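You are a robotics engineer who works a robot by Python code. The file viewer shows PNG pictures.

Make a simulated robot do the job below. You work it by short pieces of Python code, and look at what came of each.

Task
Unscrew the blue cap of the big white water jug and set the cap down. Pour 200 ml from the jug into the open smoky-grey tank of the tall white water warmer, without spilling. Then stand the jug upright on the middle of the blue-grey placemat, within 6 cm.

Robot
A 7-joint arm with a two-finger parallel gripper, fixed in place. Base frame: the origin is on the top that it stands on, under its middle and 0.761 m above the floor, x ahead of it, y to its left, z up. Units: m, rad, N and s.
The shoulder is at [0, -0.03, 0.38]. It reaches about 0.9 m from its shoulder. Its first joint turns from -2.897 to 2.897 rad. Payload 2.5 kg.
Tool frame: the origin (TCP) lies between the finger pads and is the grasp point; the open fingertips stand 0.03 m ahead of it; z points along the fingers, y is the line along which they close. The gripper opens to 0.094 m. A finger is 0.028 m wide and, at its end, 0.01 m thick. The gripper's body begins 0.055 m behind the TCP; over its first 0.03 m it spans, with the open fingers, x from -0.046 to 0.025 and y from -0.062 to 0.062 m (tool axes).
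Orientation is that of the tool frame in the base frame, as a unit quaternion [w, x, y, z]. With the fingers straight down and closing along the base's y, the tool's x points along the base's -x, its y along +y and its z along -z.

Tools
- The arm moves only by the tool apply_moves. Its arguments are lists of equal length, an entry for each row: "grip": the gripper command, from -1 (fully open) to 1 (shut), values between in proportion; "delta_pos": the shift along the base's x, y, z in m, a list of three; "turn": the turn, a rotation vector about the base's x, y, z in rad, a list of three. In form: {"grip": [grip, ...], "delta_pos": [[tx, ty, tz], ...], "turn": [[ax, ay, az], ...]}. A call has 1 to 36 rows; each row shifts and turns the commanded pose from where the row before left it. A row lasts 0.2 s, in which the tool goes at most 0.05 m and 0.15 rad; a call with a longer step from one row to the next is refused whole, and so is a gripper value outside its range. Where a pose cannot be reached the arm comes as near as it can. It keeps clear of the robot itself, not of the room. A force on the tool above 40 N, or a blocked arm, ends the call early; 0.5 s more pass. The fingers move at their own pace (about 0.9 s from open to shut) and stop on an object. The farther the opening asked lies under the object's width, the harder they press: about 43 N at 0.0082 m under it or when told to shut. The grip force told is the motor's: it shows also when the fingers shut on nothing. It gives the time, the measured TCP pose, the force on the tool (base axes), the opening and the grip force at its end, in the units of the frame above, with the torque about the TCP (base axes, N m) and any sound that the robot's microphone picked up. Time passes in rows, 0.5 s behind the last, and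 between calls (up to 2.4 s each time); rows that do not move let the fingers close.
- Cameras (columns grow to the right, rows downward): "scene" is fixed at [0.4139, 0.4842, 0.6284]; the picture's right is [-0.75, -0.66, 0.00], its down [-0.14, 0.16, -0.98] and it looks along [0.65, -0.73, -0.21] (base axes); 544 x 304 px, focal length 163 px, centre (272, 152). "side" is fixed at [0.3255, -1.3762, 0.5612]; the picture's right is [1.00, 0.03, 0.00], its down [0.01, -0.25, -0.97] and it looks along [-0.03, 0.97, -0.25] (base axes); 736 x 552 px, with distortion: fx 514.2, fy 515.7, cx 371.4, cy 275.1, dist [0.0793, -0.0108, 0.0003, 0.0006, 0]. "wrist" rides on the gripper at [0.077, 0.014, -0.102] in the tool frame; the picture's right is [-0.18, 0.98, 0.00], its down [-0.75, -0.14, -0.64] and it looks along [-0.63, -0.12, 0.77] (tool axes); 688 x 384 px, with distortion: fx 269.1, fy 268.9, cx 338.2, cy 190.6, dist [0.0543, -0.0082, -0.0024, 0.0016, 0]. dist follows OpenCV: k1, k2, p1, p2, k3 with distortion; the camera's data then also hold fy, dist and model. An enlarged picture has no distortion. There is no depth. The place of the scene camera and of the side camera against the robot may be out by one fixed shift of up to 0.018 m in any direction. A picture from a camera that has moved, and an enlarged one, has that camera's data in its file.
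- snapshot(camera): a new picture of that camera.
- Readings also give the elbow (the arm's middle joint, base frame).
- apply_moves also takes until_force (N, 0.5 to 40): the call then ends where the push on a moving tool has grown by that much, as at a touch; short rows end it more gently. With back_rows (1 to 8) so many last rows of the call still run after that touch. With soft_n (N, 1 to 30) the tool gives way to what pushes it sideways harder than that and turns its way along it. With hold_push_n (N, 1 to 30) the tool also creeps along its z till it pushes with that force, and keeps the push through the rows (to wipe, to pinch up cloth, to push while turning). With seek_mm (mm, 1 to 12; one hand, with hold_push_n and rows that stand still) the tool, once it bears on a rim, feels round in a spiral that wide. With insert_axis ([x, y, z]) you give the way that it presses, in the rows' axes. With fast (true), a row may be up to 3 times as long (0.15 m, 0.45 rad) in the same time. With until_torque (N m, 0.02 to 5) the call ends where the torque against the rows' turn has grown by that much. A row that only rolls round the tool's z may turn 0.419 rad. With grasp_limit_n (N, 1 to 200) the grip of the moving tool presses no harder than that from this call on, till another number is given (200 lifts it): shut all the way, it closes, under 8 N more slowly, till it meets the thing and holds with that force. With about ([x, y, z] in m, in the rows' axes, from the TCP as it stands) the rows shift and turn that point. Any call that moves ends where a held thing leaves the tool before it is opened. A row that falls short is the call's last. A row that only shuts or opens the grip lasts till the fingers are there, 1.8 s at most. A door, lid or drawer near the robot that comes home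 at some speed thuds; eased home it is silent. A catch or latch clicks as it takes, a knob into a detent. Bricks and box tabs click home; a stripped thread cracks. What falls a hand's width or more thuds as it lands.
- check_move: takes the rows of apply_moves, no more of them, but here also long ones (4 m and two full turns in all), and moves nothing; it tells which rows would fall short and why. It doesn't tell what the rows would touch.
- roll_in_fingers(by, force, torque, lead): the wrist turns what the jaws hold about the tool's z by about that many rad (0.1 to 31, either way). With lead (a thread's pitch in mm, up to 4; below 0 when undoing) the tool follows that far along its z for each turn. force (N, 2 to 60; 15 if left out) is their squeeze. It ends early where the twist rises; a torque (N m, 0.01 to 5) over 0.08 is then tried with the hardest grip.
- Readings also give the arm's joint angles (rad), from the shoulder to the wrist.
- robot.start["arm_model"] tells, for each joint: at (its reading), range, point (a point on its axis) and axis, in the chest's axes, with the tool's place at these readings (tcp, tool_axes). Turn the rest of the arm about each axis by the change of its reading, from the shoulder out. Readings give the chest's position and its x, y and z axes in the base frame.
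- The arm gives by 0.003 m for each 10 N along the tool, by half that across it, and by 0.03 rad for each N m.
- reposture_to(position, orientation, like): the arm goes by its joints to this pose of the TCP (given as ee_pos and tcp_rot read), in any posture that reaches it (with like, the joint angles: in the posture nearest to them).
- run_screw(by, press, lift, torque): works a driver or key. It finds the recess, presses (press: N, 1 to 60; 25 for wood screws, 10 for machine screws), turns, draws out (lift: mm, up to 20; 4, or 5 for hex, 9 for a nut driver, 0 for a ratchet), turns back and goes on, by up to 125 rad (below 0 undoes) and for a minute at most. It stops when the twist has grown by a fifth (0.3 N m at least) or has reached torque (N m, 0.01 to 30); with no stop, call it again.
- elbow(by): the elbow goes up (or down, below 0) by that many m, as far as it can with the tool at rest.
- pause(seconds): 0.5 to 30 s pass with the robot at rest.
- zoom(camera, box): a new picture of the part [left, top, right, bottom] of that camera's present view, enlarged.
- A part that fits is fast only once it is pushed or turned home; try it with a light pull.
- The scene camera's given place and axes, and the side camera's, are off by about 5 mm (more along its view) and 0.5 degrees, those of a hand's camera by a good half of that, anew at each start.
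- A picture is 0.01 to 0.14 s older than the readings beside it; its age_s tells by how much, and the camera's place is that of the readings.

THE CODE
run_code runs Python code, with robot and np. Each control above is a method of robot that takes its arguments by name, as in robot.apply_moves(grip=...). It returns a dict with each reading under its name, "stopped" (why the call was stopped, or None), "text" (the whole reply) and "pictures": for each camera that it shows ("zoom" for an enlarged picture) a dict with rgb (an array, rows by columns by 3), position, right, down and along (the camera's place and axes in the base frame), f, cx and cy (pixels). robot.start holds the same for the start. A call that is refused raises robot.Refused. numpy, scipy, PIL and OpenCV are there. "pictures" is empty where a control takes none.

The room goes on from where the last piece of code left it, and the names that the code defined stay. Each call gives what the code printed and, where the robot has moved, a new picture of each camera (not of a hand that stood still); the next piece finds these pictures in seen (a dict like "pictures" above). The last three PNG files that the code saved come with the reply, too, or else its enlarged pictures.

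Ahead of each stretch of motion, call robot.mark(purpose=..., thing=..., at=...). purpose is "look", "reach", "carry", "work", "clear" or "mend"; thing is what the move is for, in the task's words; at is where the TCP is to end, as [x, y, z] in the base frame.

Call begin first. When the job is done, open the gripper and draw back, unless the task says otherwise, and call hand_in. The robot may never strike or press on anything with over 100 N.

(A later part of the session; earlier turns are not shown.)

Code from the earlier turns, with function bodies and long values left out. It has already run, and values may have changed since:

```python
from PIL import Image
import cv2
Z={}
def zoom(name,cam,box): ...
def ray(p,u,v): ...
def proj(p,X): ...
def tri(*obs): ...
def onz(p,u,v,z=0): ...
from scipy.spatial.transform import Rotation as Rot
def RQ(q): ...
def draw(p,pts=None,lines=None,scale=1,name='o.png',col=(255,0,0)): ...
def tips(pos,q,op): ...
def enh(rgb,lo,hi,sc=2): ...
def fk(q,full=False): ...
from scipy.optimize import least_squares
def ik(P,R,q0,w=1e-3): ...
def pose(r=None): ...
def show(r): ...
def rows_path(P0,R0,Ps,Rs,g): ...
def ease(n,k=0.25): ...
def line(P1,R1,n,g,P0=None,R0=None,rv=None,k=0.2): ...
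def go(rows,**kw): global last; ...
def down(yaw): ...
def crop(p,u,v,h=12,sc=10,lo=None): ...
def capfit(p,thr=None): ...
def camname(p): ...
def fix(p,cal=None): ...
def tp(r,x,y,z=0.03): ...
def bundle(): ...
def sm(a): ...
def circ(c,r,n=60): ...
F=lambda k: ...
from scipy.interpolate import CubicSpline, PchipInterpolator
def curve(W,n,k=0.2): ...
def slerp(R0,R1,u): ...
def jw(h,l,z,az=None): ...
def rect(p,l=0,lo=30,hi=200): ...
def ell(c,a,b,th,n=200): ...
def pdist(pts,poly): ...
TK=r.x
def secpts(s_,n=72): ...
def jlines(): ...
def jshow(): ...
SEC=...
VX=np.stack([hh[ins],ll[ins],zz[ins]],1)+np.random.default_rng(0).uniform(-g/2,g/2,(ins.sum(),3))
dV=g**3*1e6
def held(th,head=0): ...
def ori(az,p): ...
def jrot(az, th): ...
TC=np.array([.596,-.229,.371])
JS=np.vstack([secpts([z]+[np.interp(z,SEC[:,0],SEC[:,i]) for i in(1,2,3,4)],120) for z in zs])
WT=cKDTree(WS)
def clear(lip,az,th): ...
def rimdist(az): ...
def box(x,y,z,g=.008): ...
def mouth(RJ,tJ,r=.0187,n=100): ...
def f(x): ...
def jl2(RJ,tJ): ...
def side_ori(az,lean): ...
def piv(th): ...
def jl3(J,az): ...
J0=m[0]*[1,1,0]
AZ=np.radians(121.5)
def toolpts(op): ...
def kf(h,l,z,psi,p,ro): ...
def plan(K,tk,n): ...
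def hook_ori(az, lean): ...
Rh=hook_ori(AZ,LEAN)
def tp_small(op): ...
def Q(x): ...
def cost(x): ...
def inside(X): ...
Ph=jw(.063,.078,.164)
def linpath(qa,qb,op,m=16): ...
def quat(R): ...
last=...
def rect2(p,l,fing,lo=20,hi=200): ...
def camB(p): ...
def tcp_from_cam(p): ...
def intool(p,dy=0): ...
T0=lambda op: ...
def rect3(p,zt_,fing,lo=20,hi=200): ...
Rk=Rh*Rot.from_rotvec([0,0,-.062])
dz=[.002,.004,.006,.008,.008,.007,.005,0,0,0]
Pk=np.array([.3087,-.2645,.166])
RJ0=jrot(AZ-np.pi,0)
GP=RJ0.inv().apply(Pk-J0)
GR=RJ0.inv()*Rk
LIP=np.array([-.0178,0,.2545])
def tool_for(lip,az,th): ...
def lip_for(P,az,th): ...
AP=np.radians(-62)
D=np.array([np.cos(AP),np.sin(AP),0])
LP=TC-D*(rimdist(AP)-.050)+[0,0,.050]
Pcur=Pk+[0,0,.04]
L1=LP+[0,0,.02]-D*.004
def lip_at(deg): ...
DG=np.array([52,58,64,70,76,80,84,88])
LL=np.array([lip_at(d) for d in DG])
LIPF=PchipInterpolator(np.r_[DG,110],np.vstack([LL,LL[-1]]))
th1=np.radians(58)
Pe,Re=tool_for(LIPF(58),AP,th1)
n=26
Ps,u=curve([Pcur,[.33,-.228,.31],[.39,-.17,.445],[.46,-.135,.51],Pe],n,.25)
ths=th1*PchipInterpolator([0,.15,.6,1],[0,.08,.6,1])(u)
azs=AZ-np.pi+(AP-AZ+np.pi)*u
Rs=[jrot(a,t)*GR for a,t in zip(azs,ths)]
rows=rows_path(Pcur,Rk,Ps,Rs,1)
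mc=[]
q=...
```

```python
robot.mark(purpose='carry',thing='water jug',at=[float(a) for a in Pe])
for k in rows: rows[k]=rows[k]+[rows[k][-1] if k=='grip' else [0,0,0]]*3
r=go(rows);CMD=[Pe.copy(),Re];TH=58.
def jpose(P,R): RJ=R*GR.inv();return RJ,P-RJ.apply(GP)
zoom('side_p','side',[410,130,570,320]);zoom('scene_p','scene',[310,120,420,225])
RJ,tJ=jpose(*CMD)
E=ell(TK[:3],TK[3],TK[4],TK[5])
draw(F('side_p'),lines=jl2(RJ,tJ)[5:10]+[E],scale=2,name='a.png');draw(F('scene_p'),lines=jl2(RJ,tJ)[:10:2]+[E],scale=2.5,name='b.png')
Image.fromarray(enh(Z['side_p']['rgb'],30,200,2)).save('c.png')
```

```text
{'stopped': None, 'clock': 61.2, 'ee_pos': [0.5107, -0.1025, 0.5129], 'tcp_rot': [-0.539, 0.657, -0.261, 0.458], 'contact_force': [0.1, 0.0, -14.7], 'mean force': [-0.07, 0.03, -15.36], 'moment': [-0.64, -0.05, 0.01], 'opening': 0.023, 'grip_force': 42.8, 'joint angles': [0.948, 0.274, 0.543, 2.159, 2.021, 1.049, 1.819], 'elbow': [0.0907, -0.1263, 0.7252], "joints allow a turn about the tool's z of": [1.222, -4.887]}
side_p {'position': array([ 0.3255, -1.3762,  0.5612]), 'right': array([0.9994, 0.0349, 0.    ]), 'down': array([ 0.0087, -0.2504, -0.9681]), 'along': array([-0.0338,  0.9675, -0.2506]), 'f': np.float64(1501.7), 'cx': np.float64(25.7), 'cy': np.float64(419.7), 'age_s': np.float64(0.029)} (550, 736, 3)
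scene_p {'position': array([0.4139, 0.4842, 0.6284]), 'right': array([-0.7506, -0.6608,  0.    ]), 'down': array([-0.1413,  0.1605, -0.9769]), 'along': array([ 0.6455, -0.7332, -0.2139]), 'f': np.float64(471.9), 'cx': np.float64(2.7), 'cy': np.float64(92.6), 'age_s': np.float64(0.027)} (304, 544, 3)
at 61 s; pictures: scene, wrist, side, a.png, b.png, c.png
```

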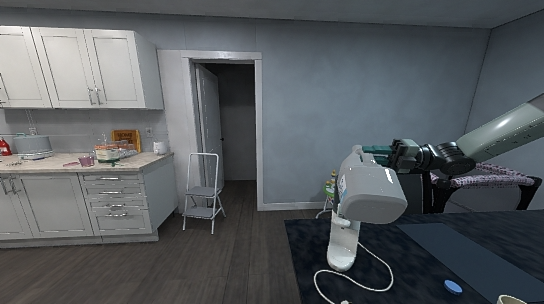

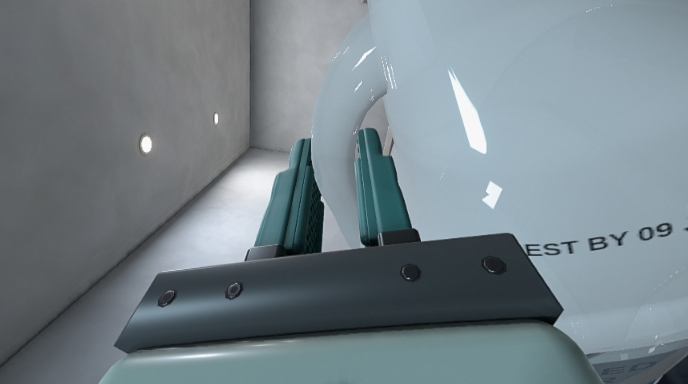

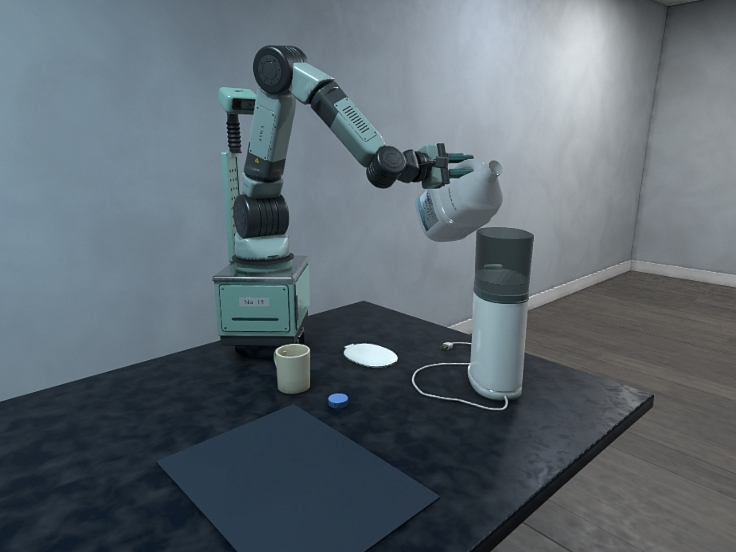

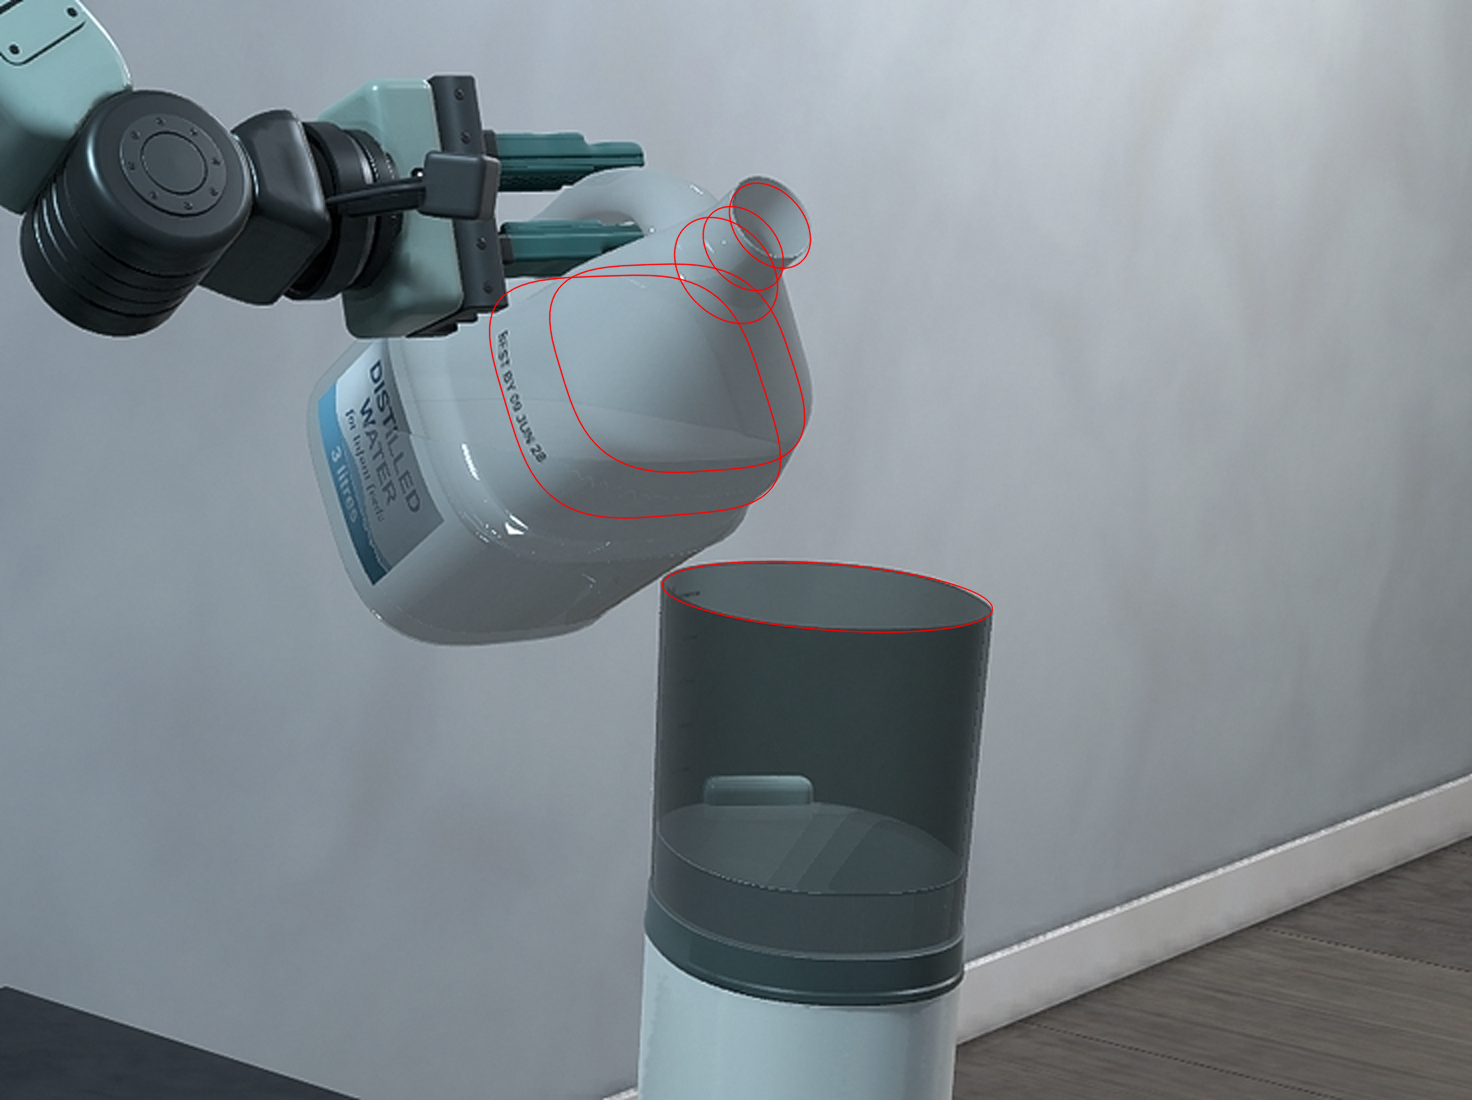

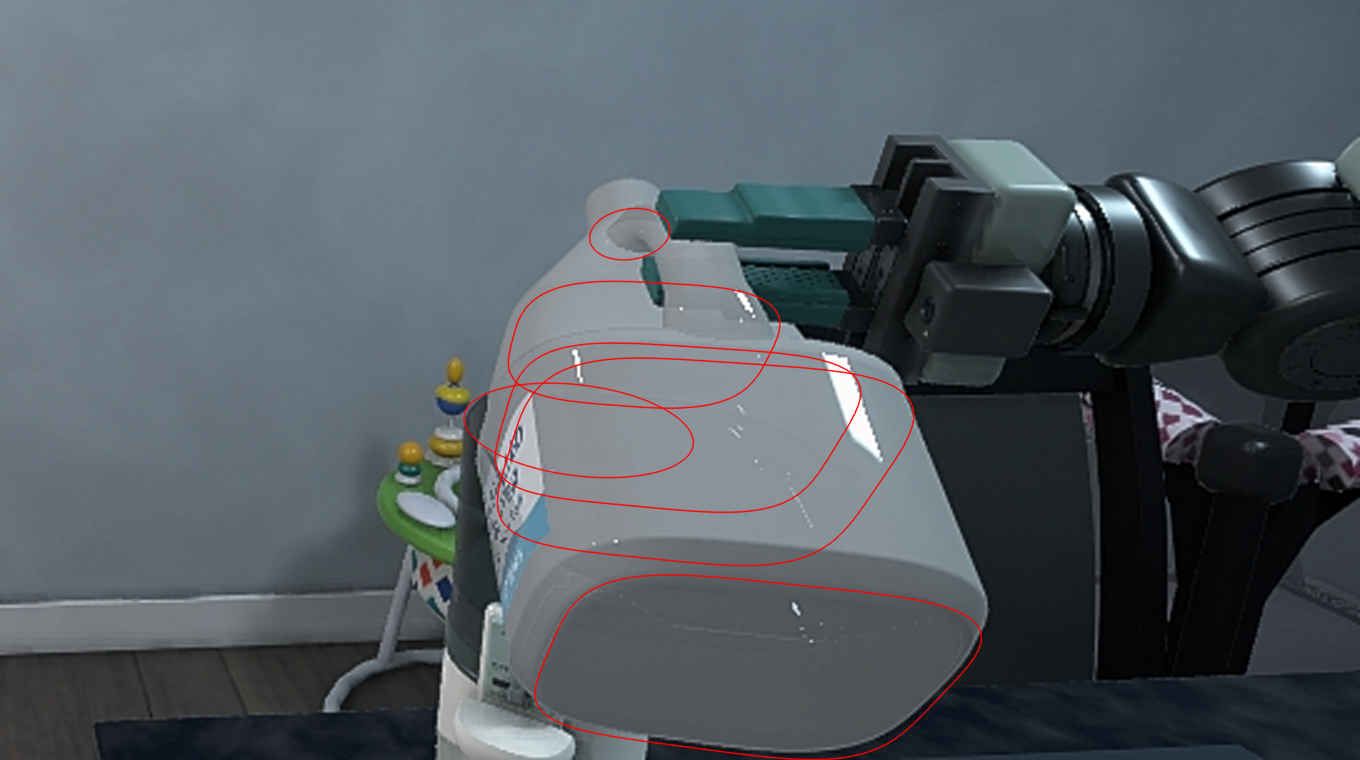

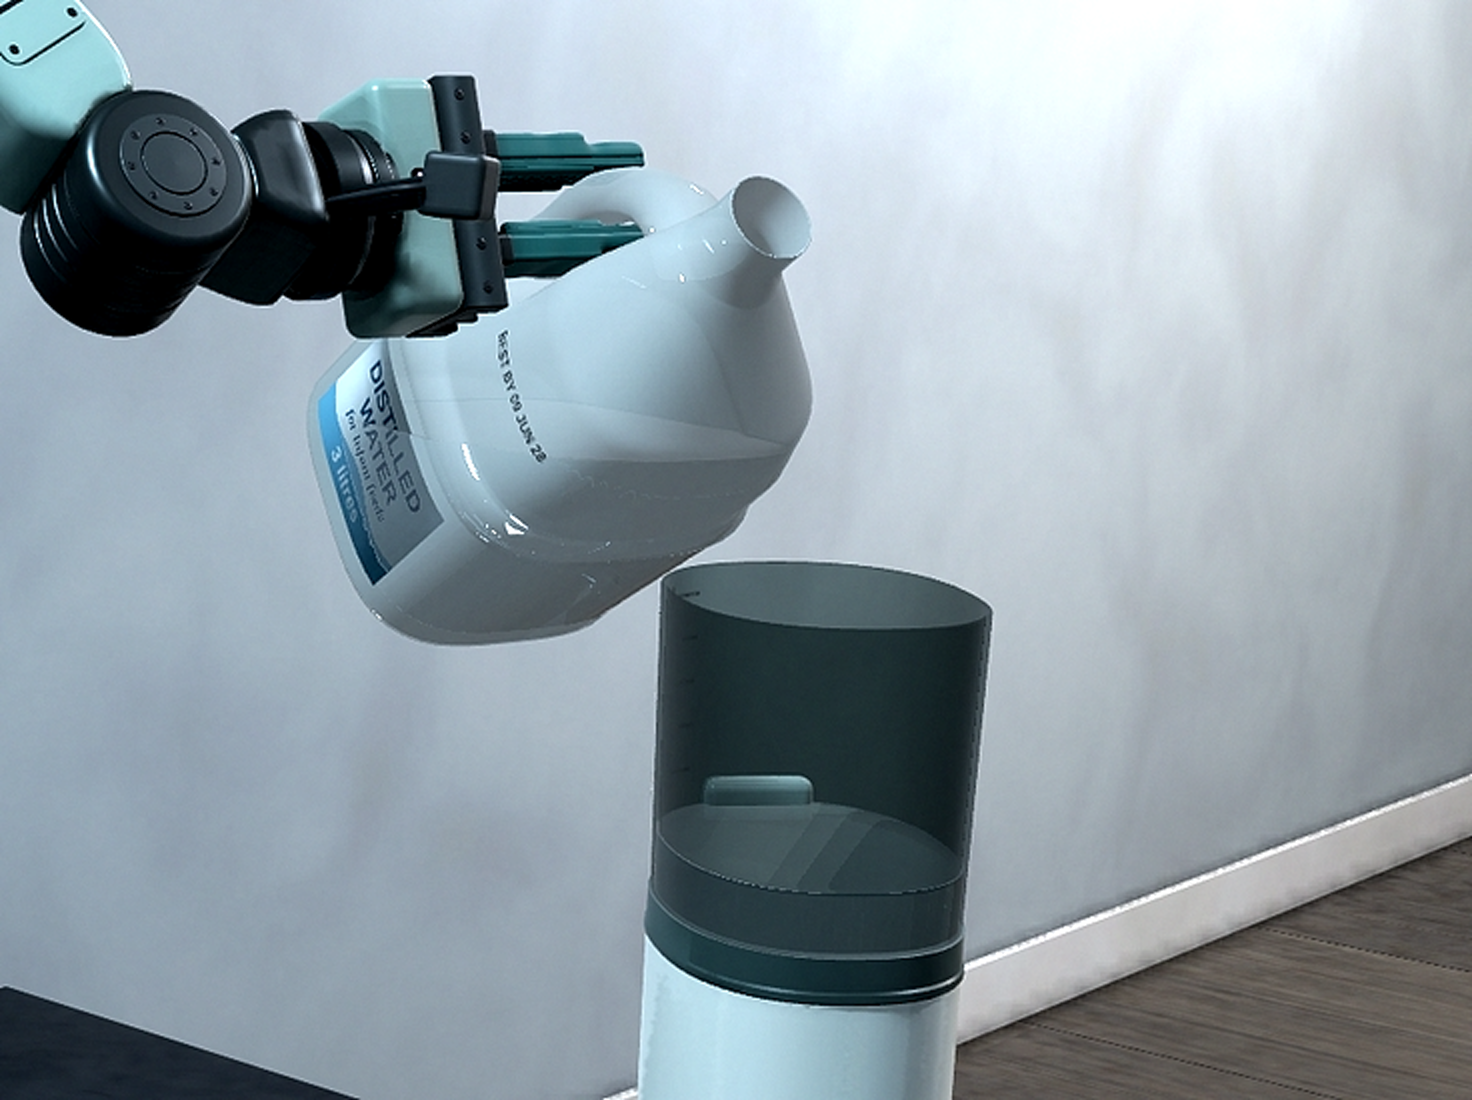

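```python
h2=lambda u,v:((u+.5)/2-.5,(v+.5)/2-.5)
mk_side=[(461,178.5),(459,267.5),(455,357),(450,448),(446,539)];mk_sc=[(605,235.5),(600,285.5),(594,334),(588,383),(582,432)]
MZ=[tri((F('side_tank0'),*h2(*a)),(F('scene_tank0'),*h2(*b)))[0] for a,b in zip(mk_side,mk_sc)];MZ=np.array(MZ);print(MZ)
vol=np.array([1500,1250,1000,750,500]);xy=MZ[:,:2].mean(0)
def zon(p,u,v,xy):
    o,d=ray(p,u,v);t=((xy-o[:2])@d[:2])/(d[:2]@d[:2]);return o[2]+t*d[2]
zs_=np.array([zon(F('side_tank0'),*h2(*a),xy) for a in mk_side]);zc_=np.array([zon(F('scene_tank0'),*h2(*b),xy) for b in mk_sc]);print(zs_,np.diff(zs_),zc_,np.diff(zc_))
print('ml/mm',np.polyfit(zs_,vol,1)[0]/1e3,np.polyfit(zc_,vol,1)[0]/1e3,'ellipse area',np.pi*(TK[3]-.0025)*(TK[4]-.0025)*1e3)
print('level at marks (scene)',zon(F('scene_tank0'),*h2(580,461),xy))
BOX=[444,218,566,310]
def tankpic(): return robot.zoom(camera='side',box=BOX)['pictures']['zoom']
pb=tankpic();g=cv2.GaussianBlur(pb['rgb'].astype(float).mean(2),(0,0),1)
cols=np.arange(250,490,10);vv=[]
for c in cols:
    v0=int(np.interp(c,[250,300,400,490],[378,391,398,386]));seg=g[v0-10:v0+11,c-2:c+3].mean(1);vv.append(v0-10+seg.argmax())
pf=np.polyfit(cols,vv,4);print(np.round(np.array(vv)-np.polyval(pf,cols),1))
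Image.fromarray(enh(pb['rgb'],30,130,2)).save('a.png')
```

```text
[[ 0.558  -0.163   0.3589]
 [ 0.5581 -0.1633  0.3408]
 [ 0.5582 -0.1634  0.3226]
 [ 0.5582 -0.1635  0.3041]
 [ 0.5583 -0.1636  0.2853]]
[0.3588 0.3409 0.3227 0.3041 0.2854] [-0.0179 -0.0182 -0.0186 -0.0187] [0.359  0.3407 0.3226 0.3041 0.2853] [-0.0183 -0.0181 -0.0185 -0.0188]
ml/mm 13.619776418741113 13.583549109707187 ellipse area 13.755466574646615
level at marks (scene) 0.2742464231713006
[-0.7 -0.3  0.3  1.2  1.4  2.7 -6.9  2.7  2.5 -8.7  2.3  2.3  1.5  0.8  0.2 -0.2 -0.4 -0.4 -0.2 -0.7  0.1  0.3 -0.   0.1]
at 61 s; pictures: a.png
```

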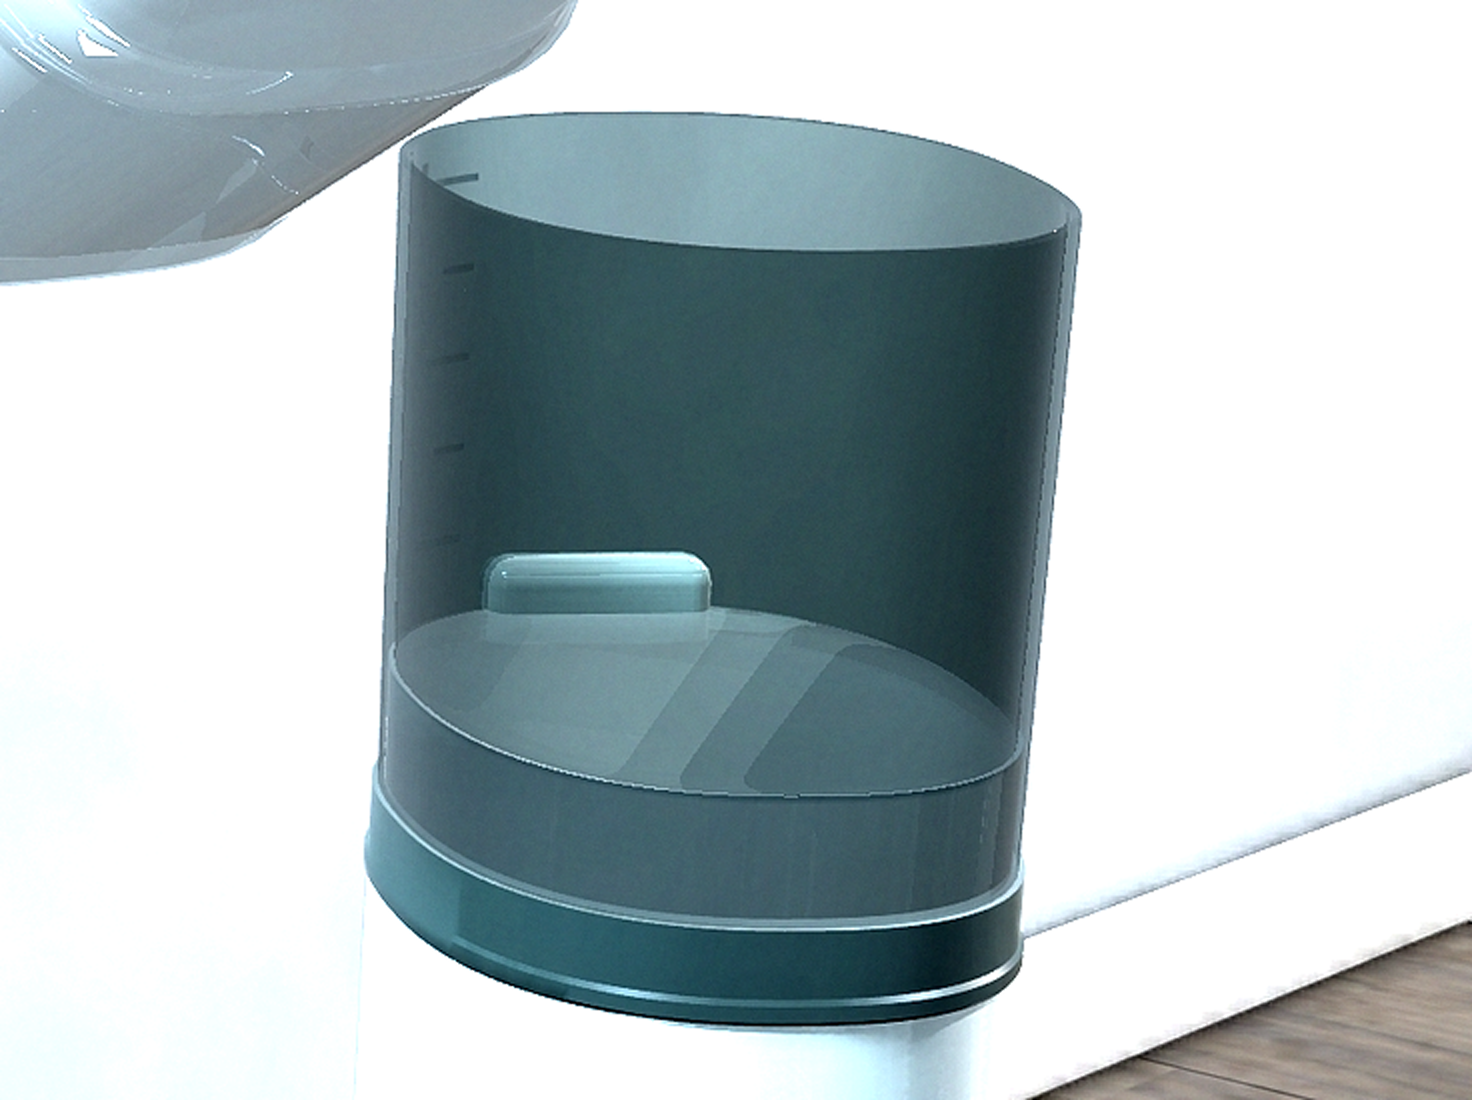

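```python
from scipy.ndimage import map_coordinates
vv=np.array(vv,float);ok=np.abs(vv-np.polyval(pf,cols))<4;pf=np.polyfit(cols[ok],vv[ok],4)
Z0=.2742;cc=np.arange(255,482,2.)
pbf=fix(pb)
def onz_(p,u,v,z): o,d=ray(p,u,v);return o+d*(z-o[2])/d[2]
ARC=np.array([onz_(pbf,c,np.polyval(pf,c),Z0) for c in cc]);print(ARC[[0,50,-1]])
DZ=np.arange(-.004,.026,.0001)
UV=np.array([proj(pbf,ARC+[0,0,d]) for d in DZ])
def level(p,raw=False):
    g=cv2.GaussianBlur(p['rgb'].astype(np.float32).mean(2),(0,0),.8)
    S_=lambda dv:map_coordinates(g,[UV[...,1]+dv,UV[...,0]],order=1)
    resp=np.clip(S_(0)-S_(3),-12,12).mean(1);k=resp.argmax()
    w=np.clip(resp-.6*resp[k],0,None)*(np.abs(DZ-DZ[k])<.0012);dz=(w*DZ).sum()/w.sum()
    oth=resp[np.abs(DZ-DZ[k])>.002].max()
    return (dz,resp[k],oth)
print(level(pb),level(Z['side_tank0']))
B0=level(pb)[0];MLMM=13.2
def ml(p): d,a,b=level(p);return (d-B0)*1e3*MLMM,a,b
# self-test: shift the picture by the 200 ml rise
sh=(UV[np.argmin(abs(DZ-.0152))]-UV[np.argmin(abs(DZ))]).mean(0);print(sh)
pt=dict(pb);pt['rgb']=cv2.warpAffine(pb['rgb'],np.float32([[1,0,sh[0]],[0,1,sh[1]]]),(736,550));print(ml(pt))
```

```text
[[ 0.5496 -0.2873  0.2742]
 [ 0.5807 -0.3117  0.2742]
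 [ 0.6273 -0.3036  0.2742]]
(np.float64(-8.339987418930057e-06), np.float32(11.917104), np.float32(0.39793116)) (np.float64(-8.657889327539654e-06), np.float32(11.94507), np.float32(0.4133467))
[  2.7927 -41.0335]
(np.float64(200.54909592433222), np.float32(11.913019), np.float32(0.37612823))
at 61 s; pictures: none, as the robot has not moved
```

```python
def tilt(degs,still=0,quiet=False,**kw):
    global TH,last
    o=[tool_for(LIPF(np.clip(d,52,110)),AP,np.radians(d)) for d in degs]
    rows=rows_path(CMD[0],CMD[1],[a for a,b in o],[b for a,b in o],1)
    for k in rows: rows[k]=rows[k]+[1.0 if k=='grip' else [0,0,0]]*still
    last=robot.apply_moves(**rows,**kw)
    if not quiet: show(last)
    CMD[0],CMD[1]=o[-1];TH=float(degs[-1]);return last
robot.mark(purpose='work',thing='water jug (pour into the tank)',at=[float(a) for a in tool_for(LIPF(90),AP,np.radians(90))[0]])
r=tilt(list(58+24*ease(12,.35)),still=6)
print(ml(tankpic()))
zoom('side_p2','side',[430,165,550,265])
RJ,tJ=jpose(*CMD)
draw(F('side_p2'),lines=jl2(RJ,tJ)[6:10]+[E],scale=2,name='a.png')
Image.fromarray(enh(Z['side_p2']['rgb'],50,180,2)).save('c.png')
```

```text
{'stopped': None, 'clock': 64.9, 'ee_pos': [0.5239, -0.1269, 0.5046], 'tcp_rot': [0.622, -0.589, 0.392, -0.337], 'contact_force': [0.0, 0.7, -16.3], 'mean force': [0.12, 0.17, -15.38], 'moment': [-0.93, -0.2, 0.0], 'opening': 0.0237, 'grip_force': 42.8, 'joint angles': [1.016, 0.356, 0.597, 2.093, 1.963, 1.025, 2.234], 'elbow': [0.0955, -0.1519, 0.7113], "joints allow a turn about the tool's z of": [2.269, -5.236]}
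(np.float64(0.030366862927237503), np.float32(11.924428), np.float32(0.43125182))
side_p2 {'position': array([ 0.3255, -1.3762,  0.5612]), 'right': array([0.9994, 0.0349, 0.    ]), 'down': array([ 0.0087, -0.2504, -0.9681]), 'along': array([-0.0338,  0.9675, -0.2506]), 'f': np.float64(2849.8), 'cx': np.float64(-283.6), 'cy': np.float64(605.7), 'age_s': np.float64(0.021)} (550, 736, 3)
at 65 s; pictures: scene, wrist, side, a.png, c.png
```

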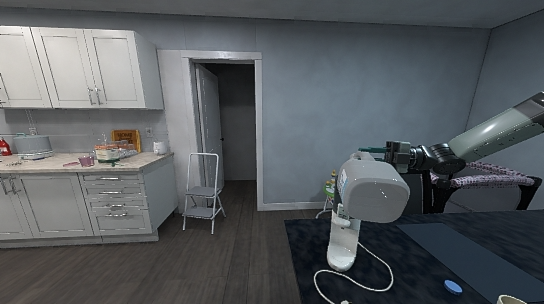

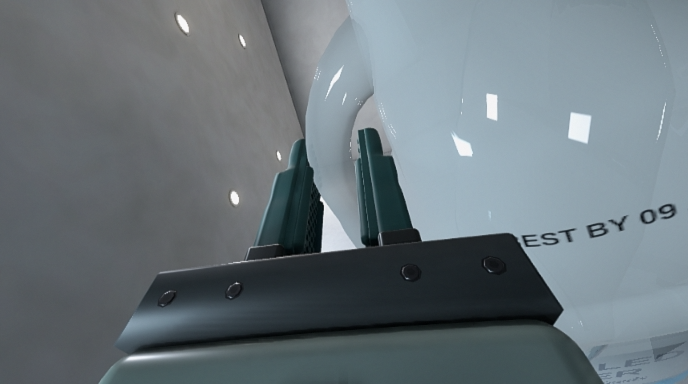

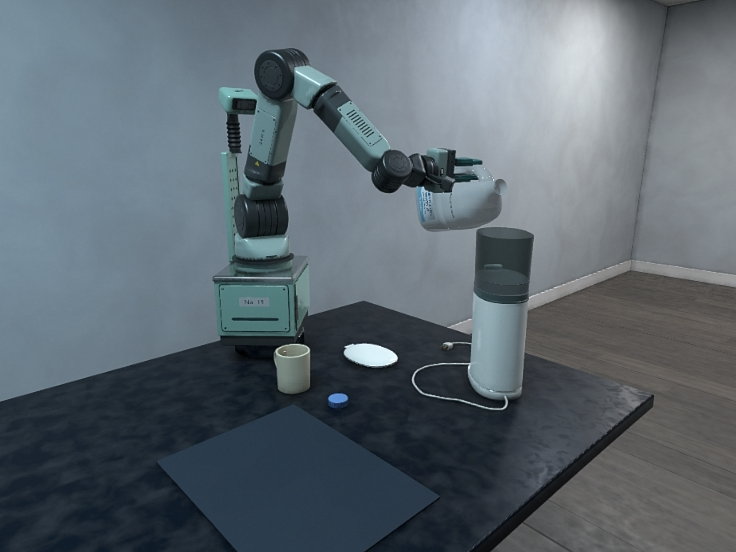

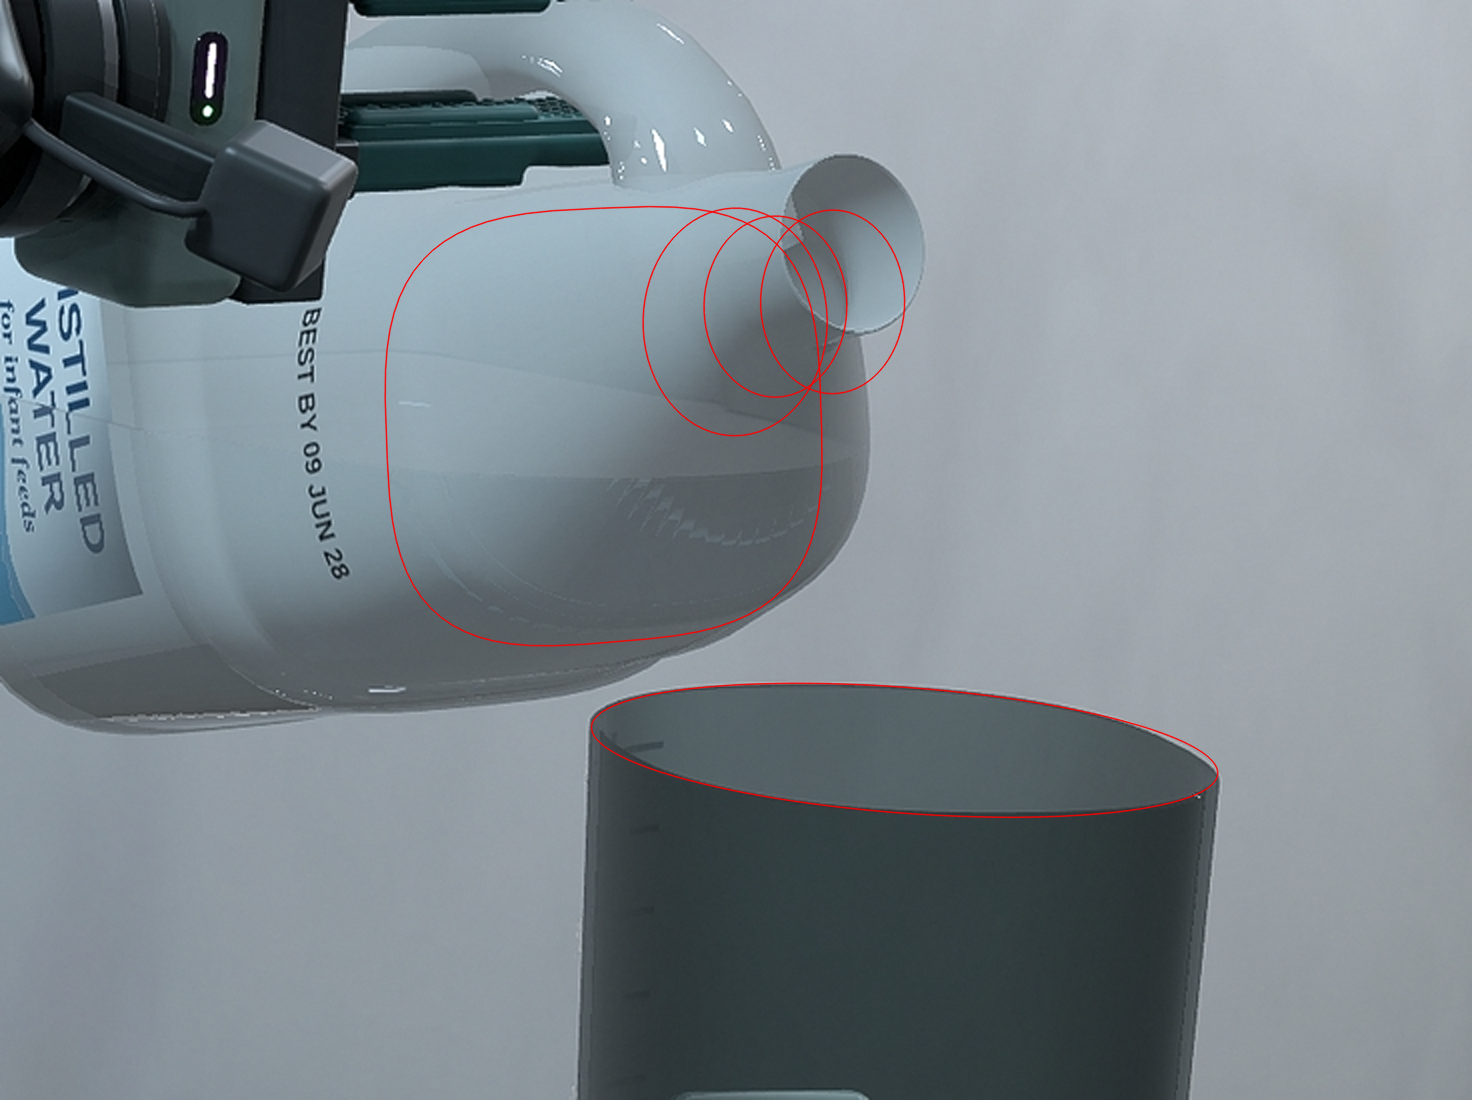

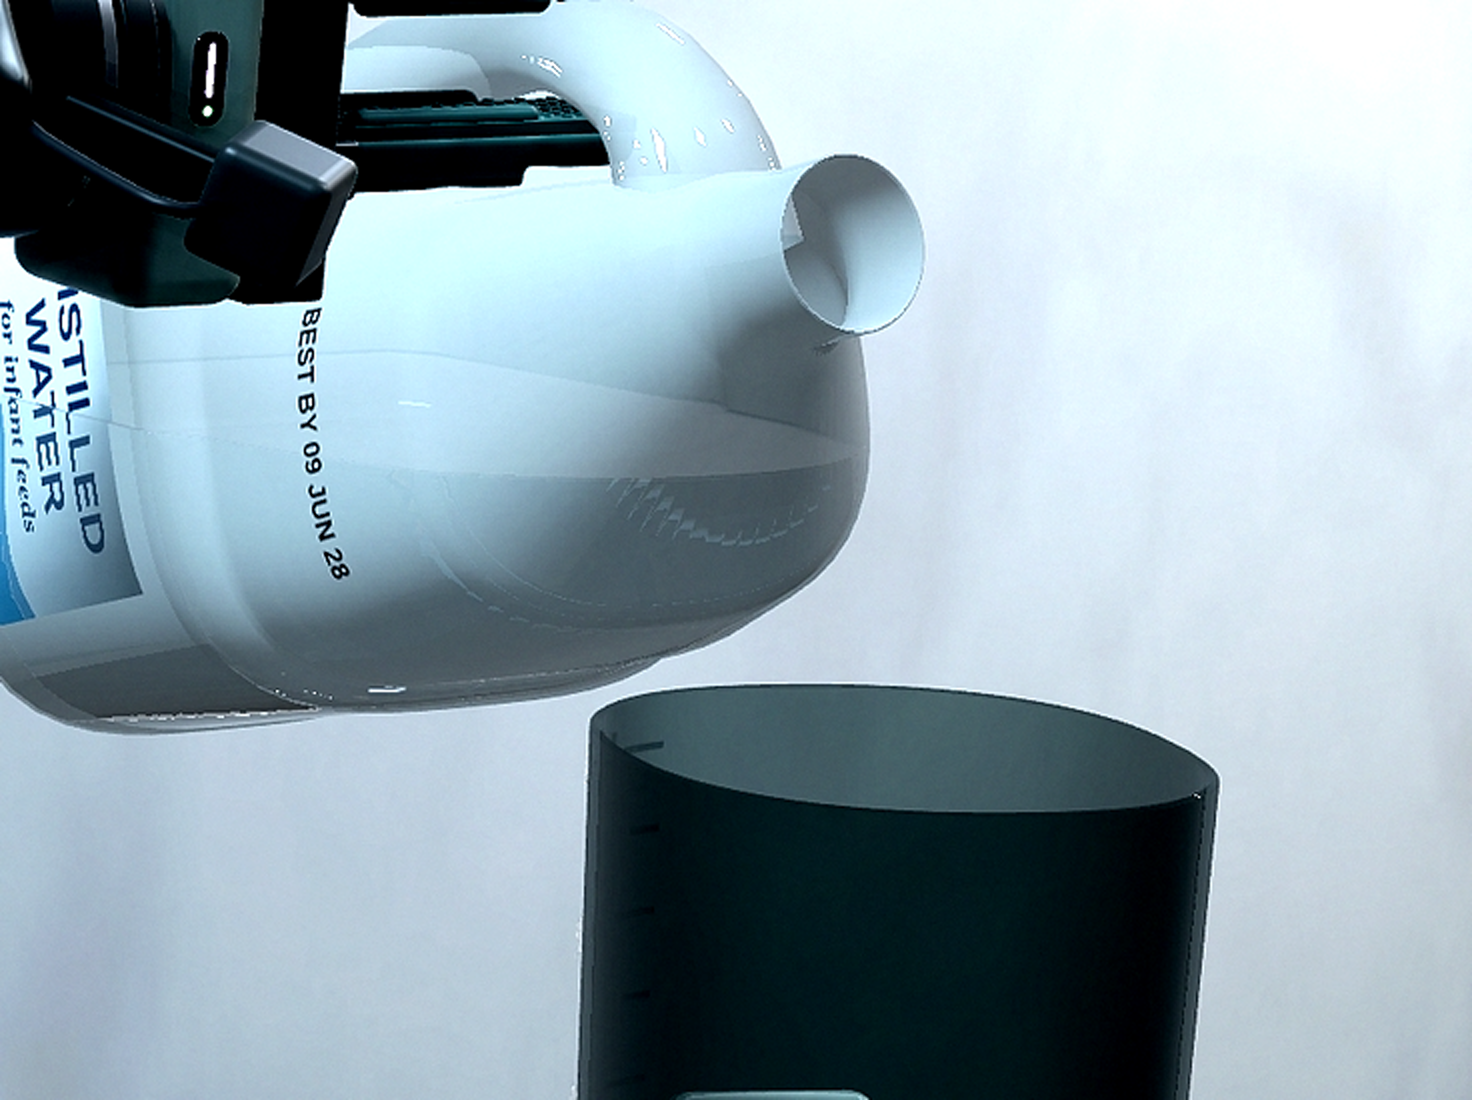

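```python
MB=[480,168,520,204]
zoom('mouth_a','side',MB)
last=robot.pause(seconds=2);show(last)
zoom('mouth_b','side',MB);zoom('scene_p2','scene',[325,135,425,235]);zoom('side_p3','side',[405,140,535,250])
ga,gb=[Z[k]['rgb'].astype(np.float32).mean(2) for k in('mouth_a','mouth_b')]
print('shift px',cv2.phaseCorrelate(ga[120:420,200:560]*np.outer(np.hanning(300),np.hanning(360)).astype(np.float32),gb[120:420,200:560]*np.outer(np.hanning(300),np.hanning(360)).astype(np.float32)))
Image.fromarray(np.hstack([enh(Z[k]['rgb'],70,190,1) for k in('mouth_a','mouth_b')])).save('a.png')
draw(F('scene_p2'),lines=jl2(RJ,tJ)[:10:1][0:2],scale=2.5,name='b.png')
draw(F('side_p3'),lines=jl2(RJ,tJ)[0:2],scale=2,name='c.png');
```

```text
mouth_a {'position': array([ 0.3255, -1.3762,  0.5612]), 'right': array([0.9994, 0.0349, 0.    ]), 'down': array([ 0.0087, -0.2504, -0.9681]), 'along': array([-0.0338,  0.9675, -0.2506]), 'f': np.float64(7928.6), 'cx': np.float64(-1599.5), 'cy': np.float64(1635.2), 'age_s': np.float64(0.021)} (550, 736, 3)
{'stopped': None, 'clock': 66.9, 'ee_pos': [0.5239, -0.1269, 0.5046], 'tcp_rot': [0.622, -0.589, 0.392, -0.337], 'contact_force': [-0.1, 0.5, -15.4], 'mean force': [0.0, -0.03, -15.43], 'moment': [-0.88, -0.15, -0.02], 'opening': 0.0237, 'grip_force': 43.5, 'joint angles': [1.016, 0.356, 0.597, 2.093, 1.963, 1.025, 2.236], 'elbow': [0.0955, -0.1519, 0.7113]}
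mouth_b {'position': array([ 0.3255, -1.3762,  0.5612]), 'right': array([0.9994, 0.0349, 0.    ]), 'down': array([ 0.0087, -0.2504, -0.9681]), 'along': array([-0.0338,  0.9675, -0.2506]), 'f': np.float64(7928.6), 'cx': np.float64(-1599.5), 'cy': np.float64(1635.2), 'age_s': np.float64(0.017)} (550, 736, 3)
scene_p2 {'position': array([0.4139, 0.4842, 0.6284]), 'right': array([-0.7506, -0.6608,  0.    ]), 'down': array([-0.1413,  0.1605, -0.9769]), 'along': array([ 0.6455, -0.7332, -0.2139]), 'f': np.float64(495.5), 'cx': np.float64(-41.1), 'cy': np.float64(51.7), 'age_s': np.float64(0.015)} (304, 544, 3)
side_p3 {'position': array([ 0.3255, -1.3762,  0.5612]), 'right': array([0.9994, 0.0349, 0.    ]), 'down': array([ 0.0087, -0.2504, -0.9681]), 'along': array([-0.0338,  0.9675, -0.2506]), 'f': np.float64(2593.0), 'cx': np.float64(-125.3), 'cy': np.float64(675.5), 'age_s': np.float64(0.017)} (550, 736, 3)
shift px ((-0.2692804709094503, 0.6686348494515073), 1.0718542141384548)
at 67 s; pictures: scene, wrist, side, a.png, b.png, c.png
```

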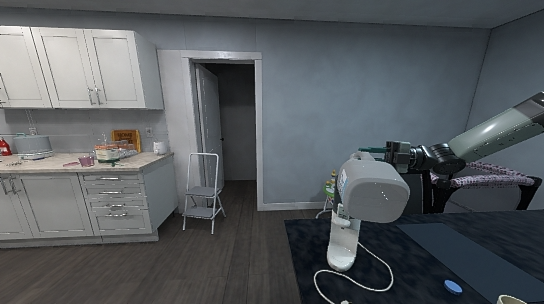

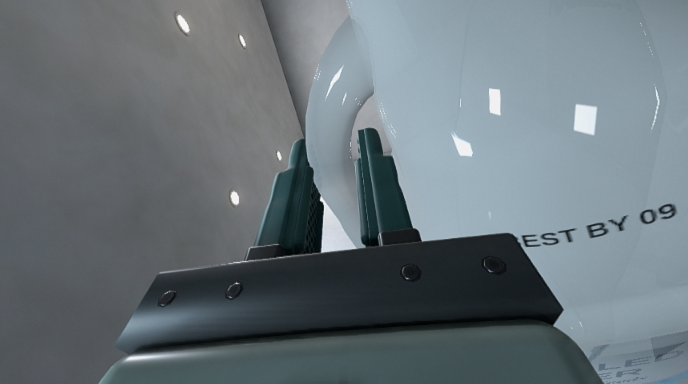

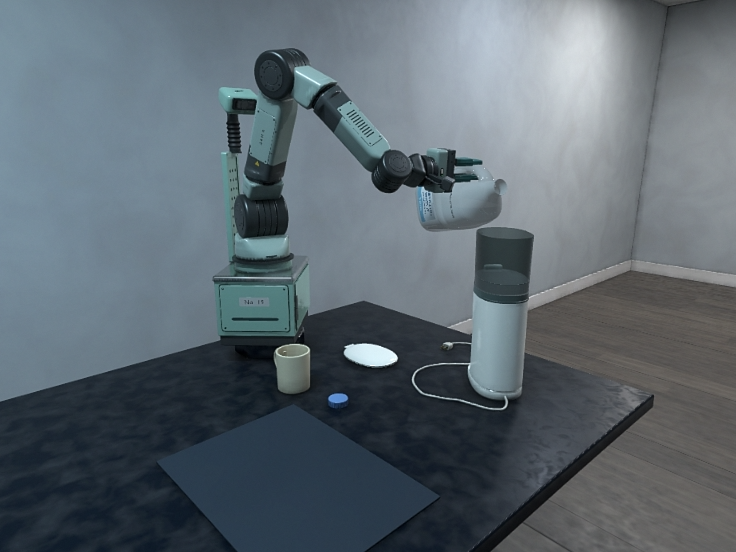

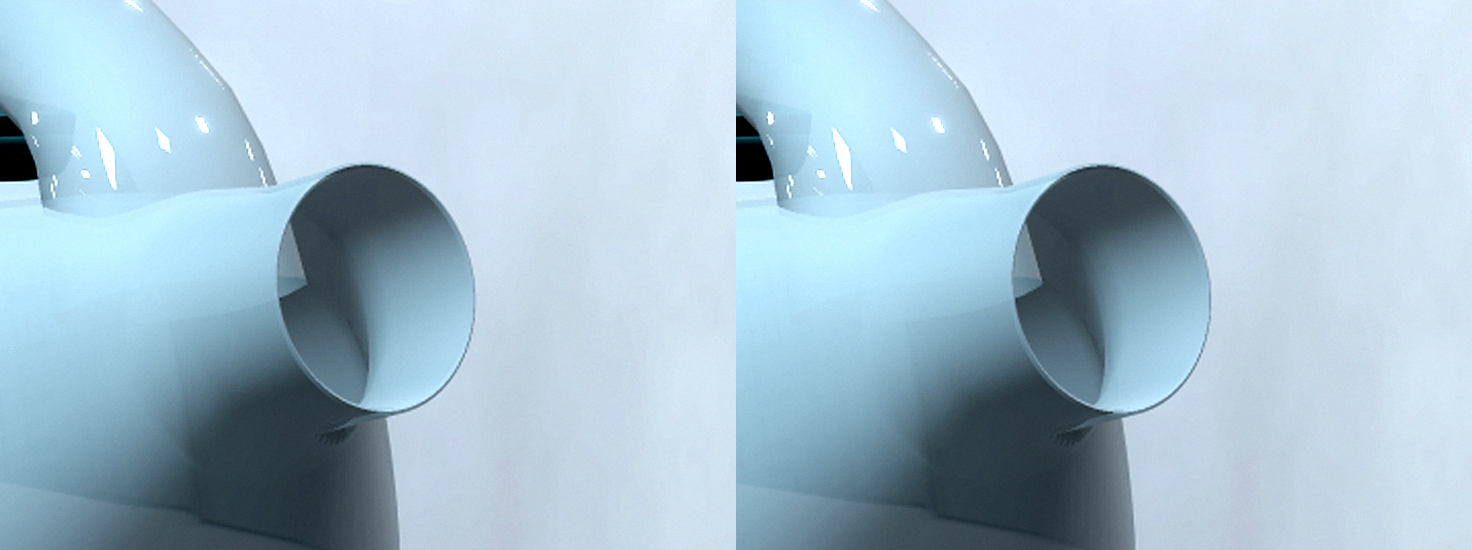

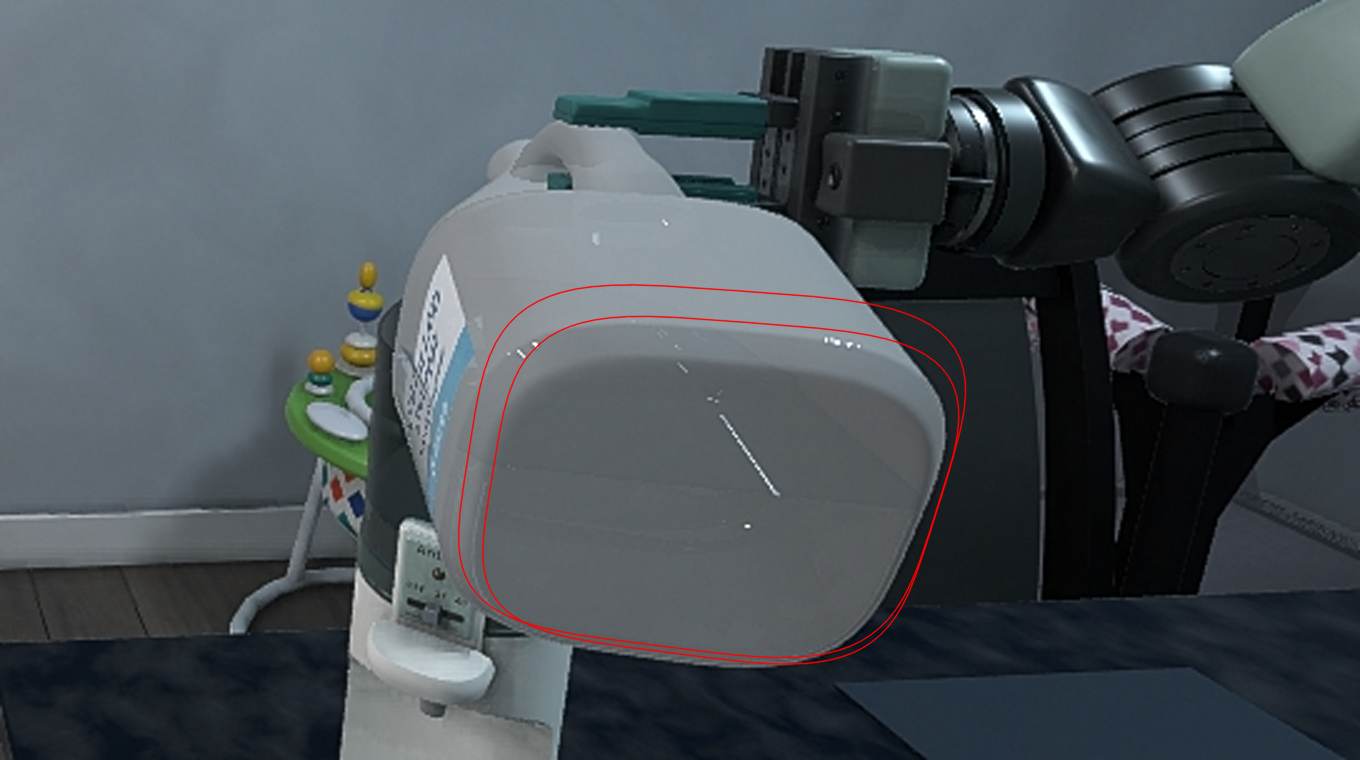

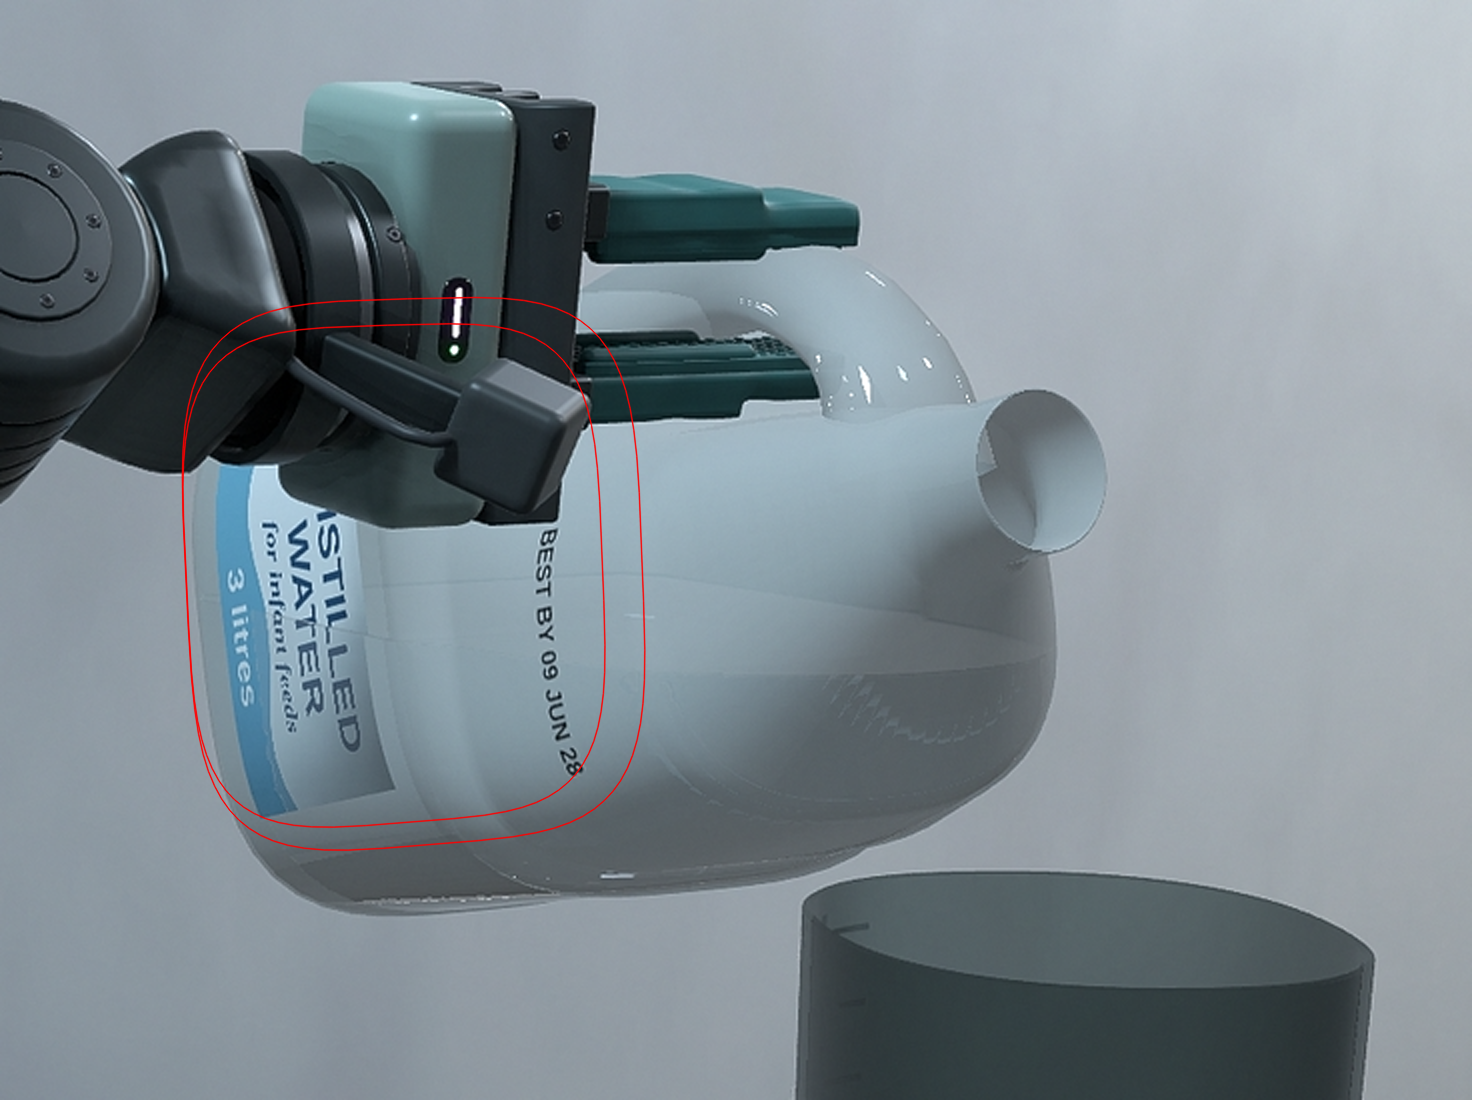

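```python
mp=np.array([(277,275),(365,163),(475,298),(388,414),(300,198),(440,199),(455,378),(310,367),(330,172),(420,408)])
RJ,tJ=jpose(*CMD);piv_=tJ+RJ.apply([.060,0,.166])
def pj(x): Rr=Rot.from_rotvec(x[:3]);return Rr*RJ,piv_+Rr.apply(tJ-piv_)+x[3:6]
def f(x):
    a,b=pj(x);e=list(pdist(mp,proj(F('mouth_b'),b+a.apply(circ([0,0,.2545],.0185,100))))/2)
    uv=proj(F('side_p3'),b+a.apply(secpts(SEC[1])));e.append((uv[:,1].max()-457)/3)
    uv=proj(F('scene_p2'),b+a.apply(secpts(SEC[0])));e+=[(uv[:,1].min()-141)/2,(uv[:,1].max()-266.5)/2]
    e+=list(x[3:6]/.002)+[(x[:3]@D)/.02,x[2]/.02]
    return np.array(e)
r=least_squares(f,np.r_[np.cross([0,0,1],D)*-.1,0,0,0],x_scale=[.01]*3+[.001]*3);print(r.x,r.fun.round(1))
RJn,tJn=pj(r.x);ax=RJn.apply([0,0,1]);print('tilt',np.degrees(np.arccos(ax[2])),'az',np.degrees(np.arctan2(ax[1],ax[0])),'lip',tJn+RJn.apply(LIP),'clear',WT.query(tJn+RJn.apply(JS))[0].min())
draw(F('side_p3'),lines=jl2(RJn,tJn)[:10],scale=2,name='c.png');draw(F('scene_p2'),lines=jl2(RJn,tJn)[:2],scale=2.5,name='b.png')
upv=RJn.inv().apply([0,0,1]);hv=np.sort(VX@upv);lev=hv[int(1490/dV)];print('freeboard',LIP@upv-lev)
```

```text
[-0.0934 -0.0575  0.0185 -0.0007 -0.0008  0.0013] [ 0.3  0.8  1.1  0.5  0.4  0.6  0.3  1.9  0.2  0.2 -1.   1.7  0.2 -0.4 -0.4  0.6  0.3  0.9]
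tilt 75.72673052063672 az -61.00579490225889 lip [ 0.588  -0.2113  0.4526] clear 0.013269933114837018
freeboard 0.03132824228483624
at 67 s; pictures: c.png, b.png
```

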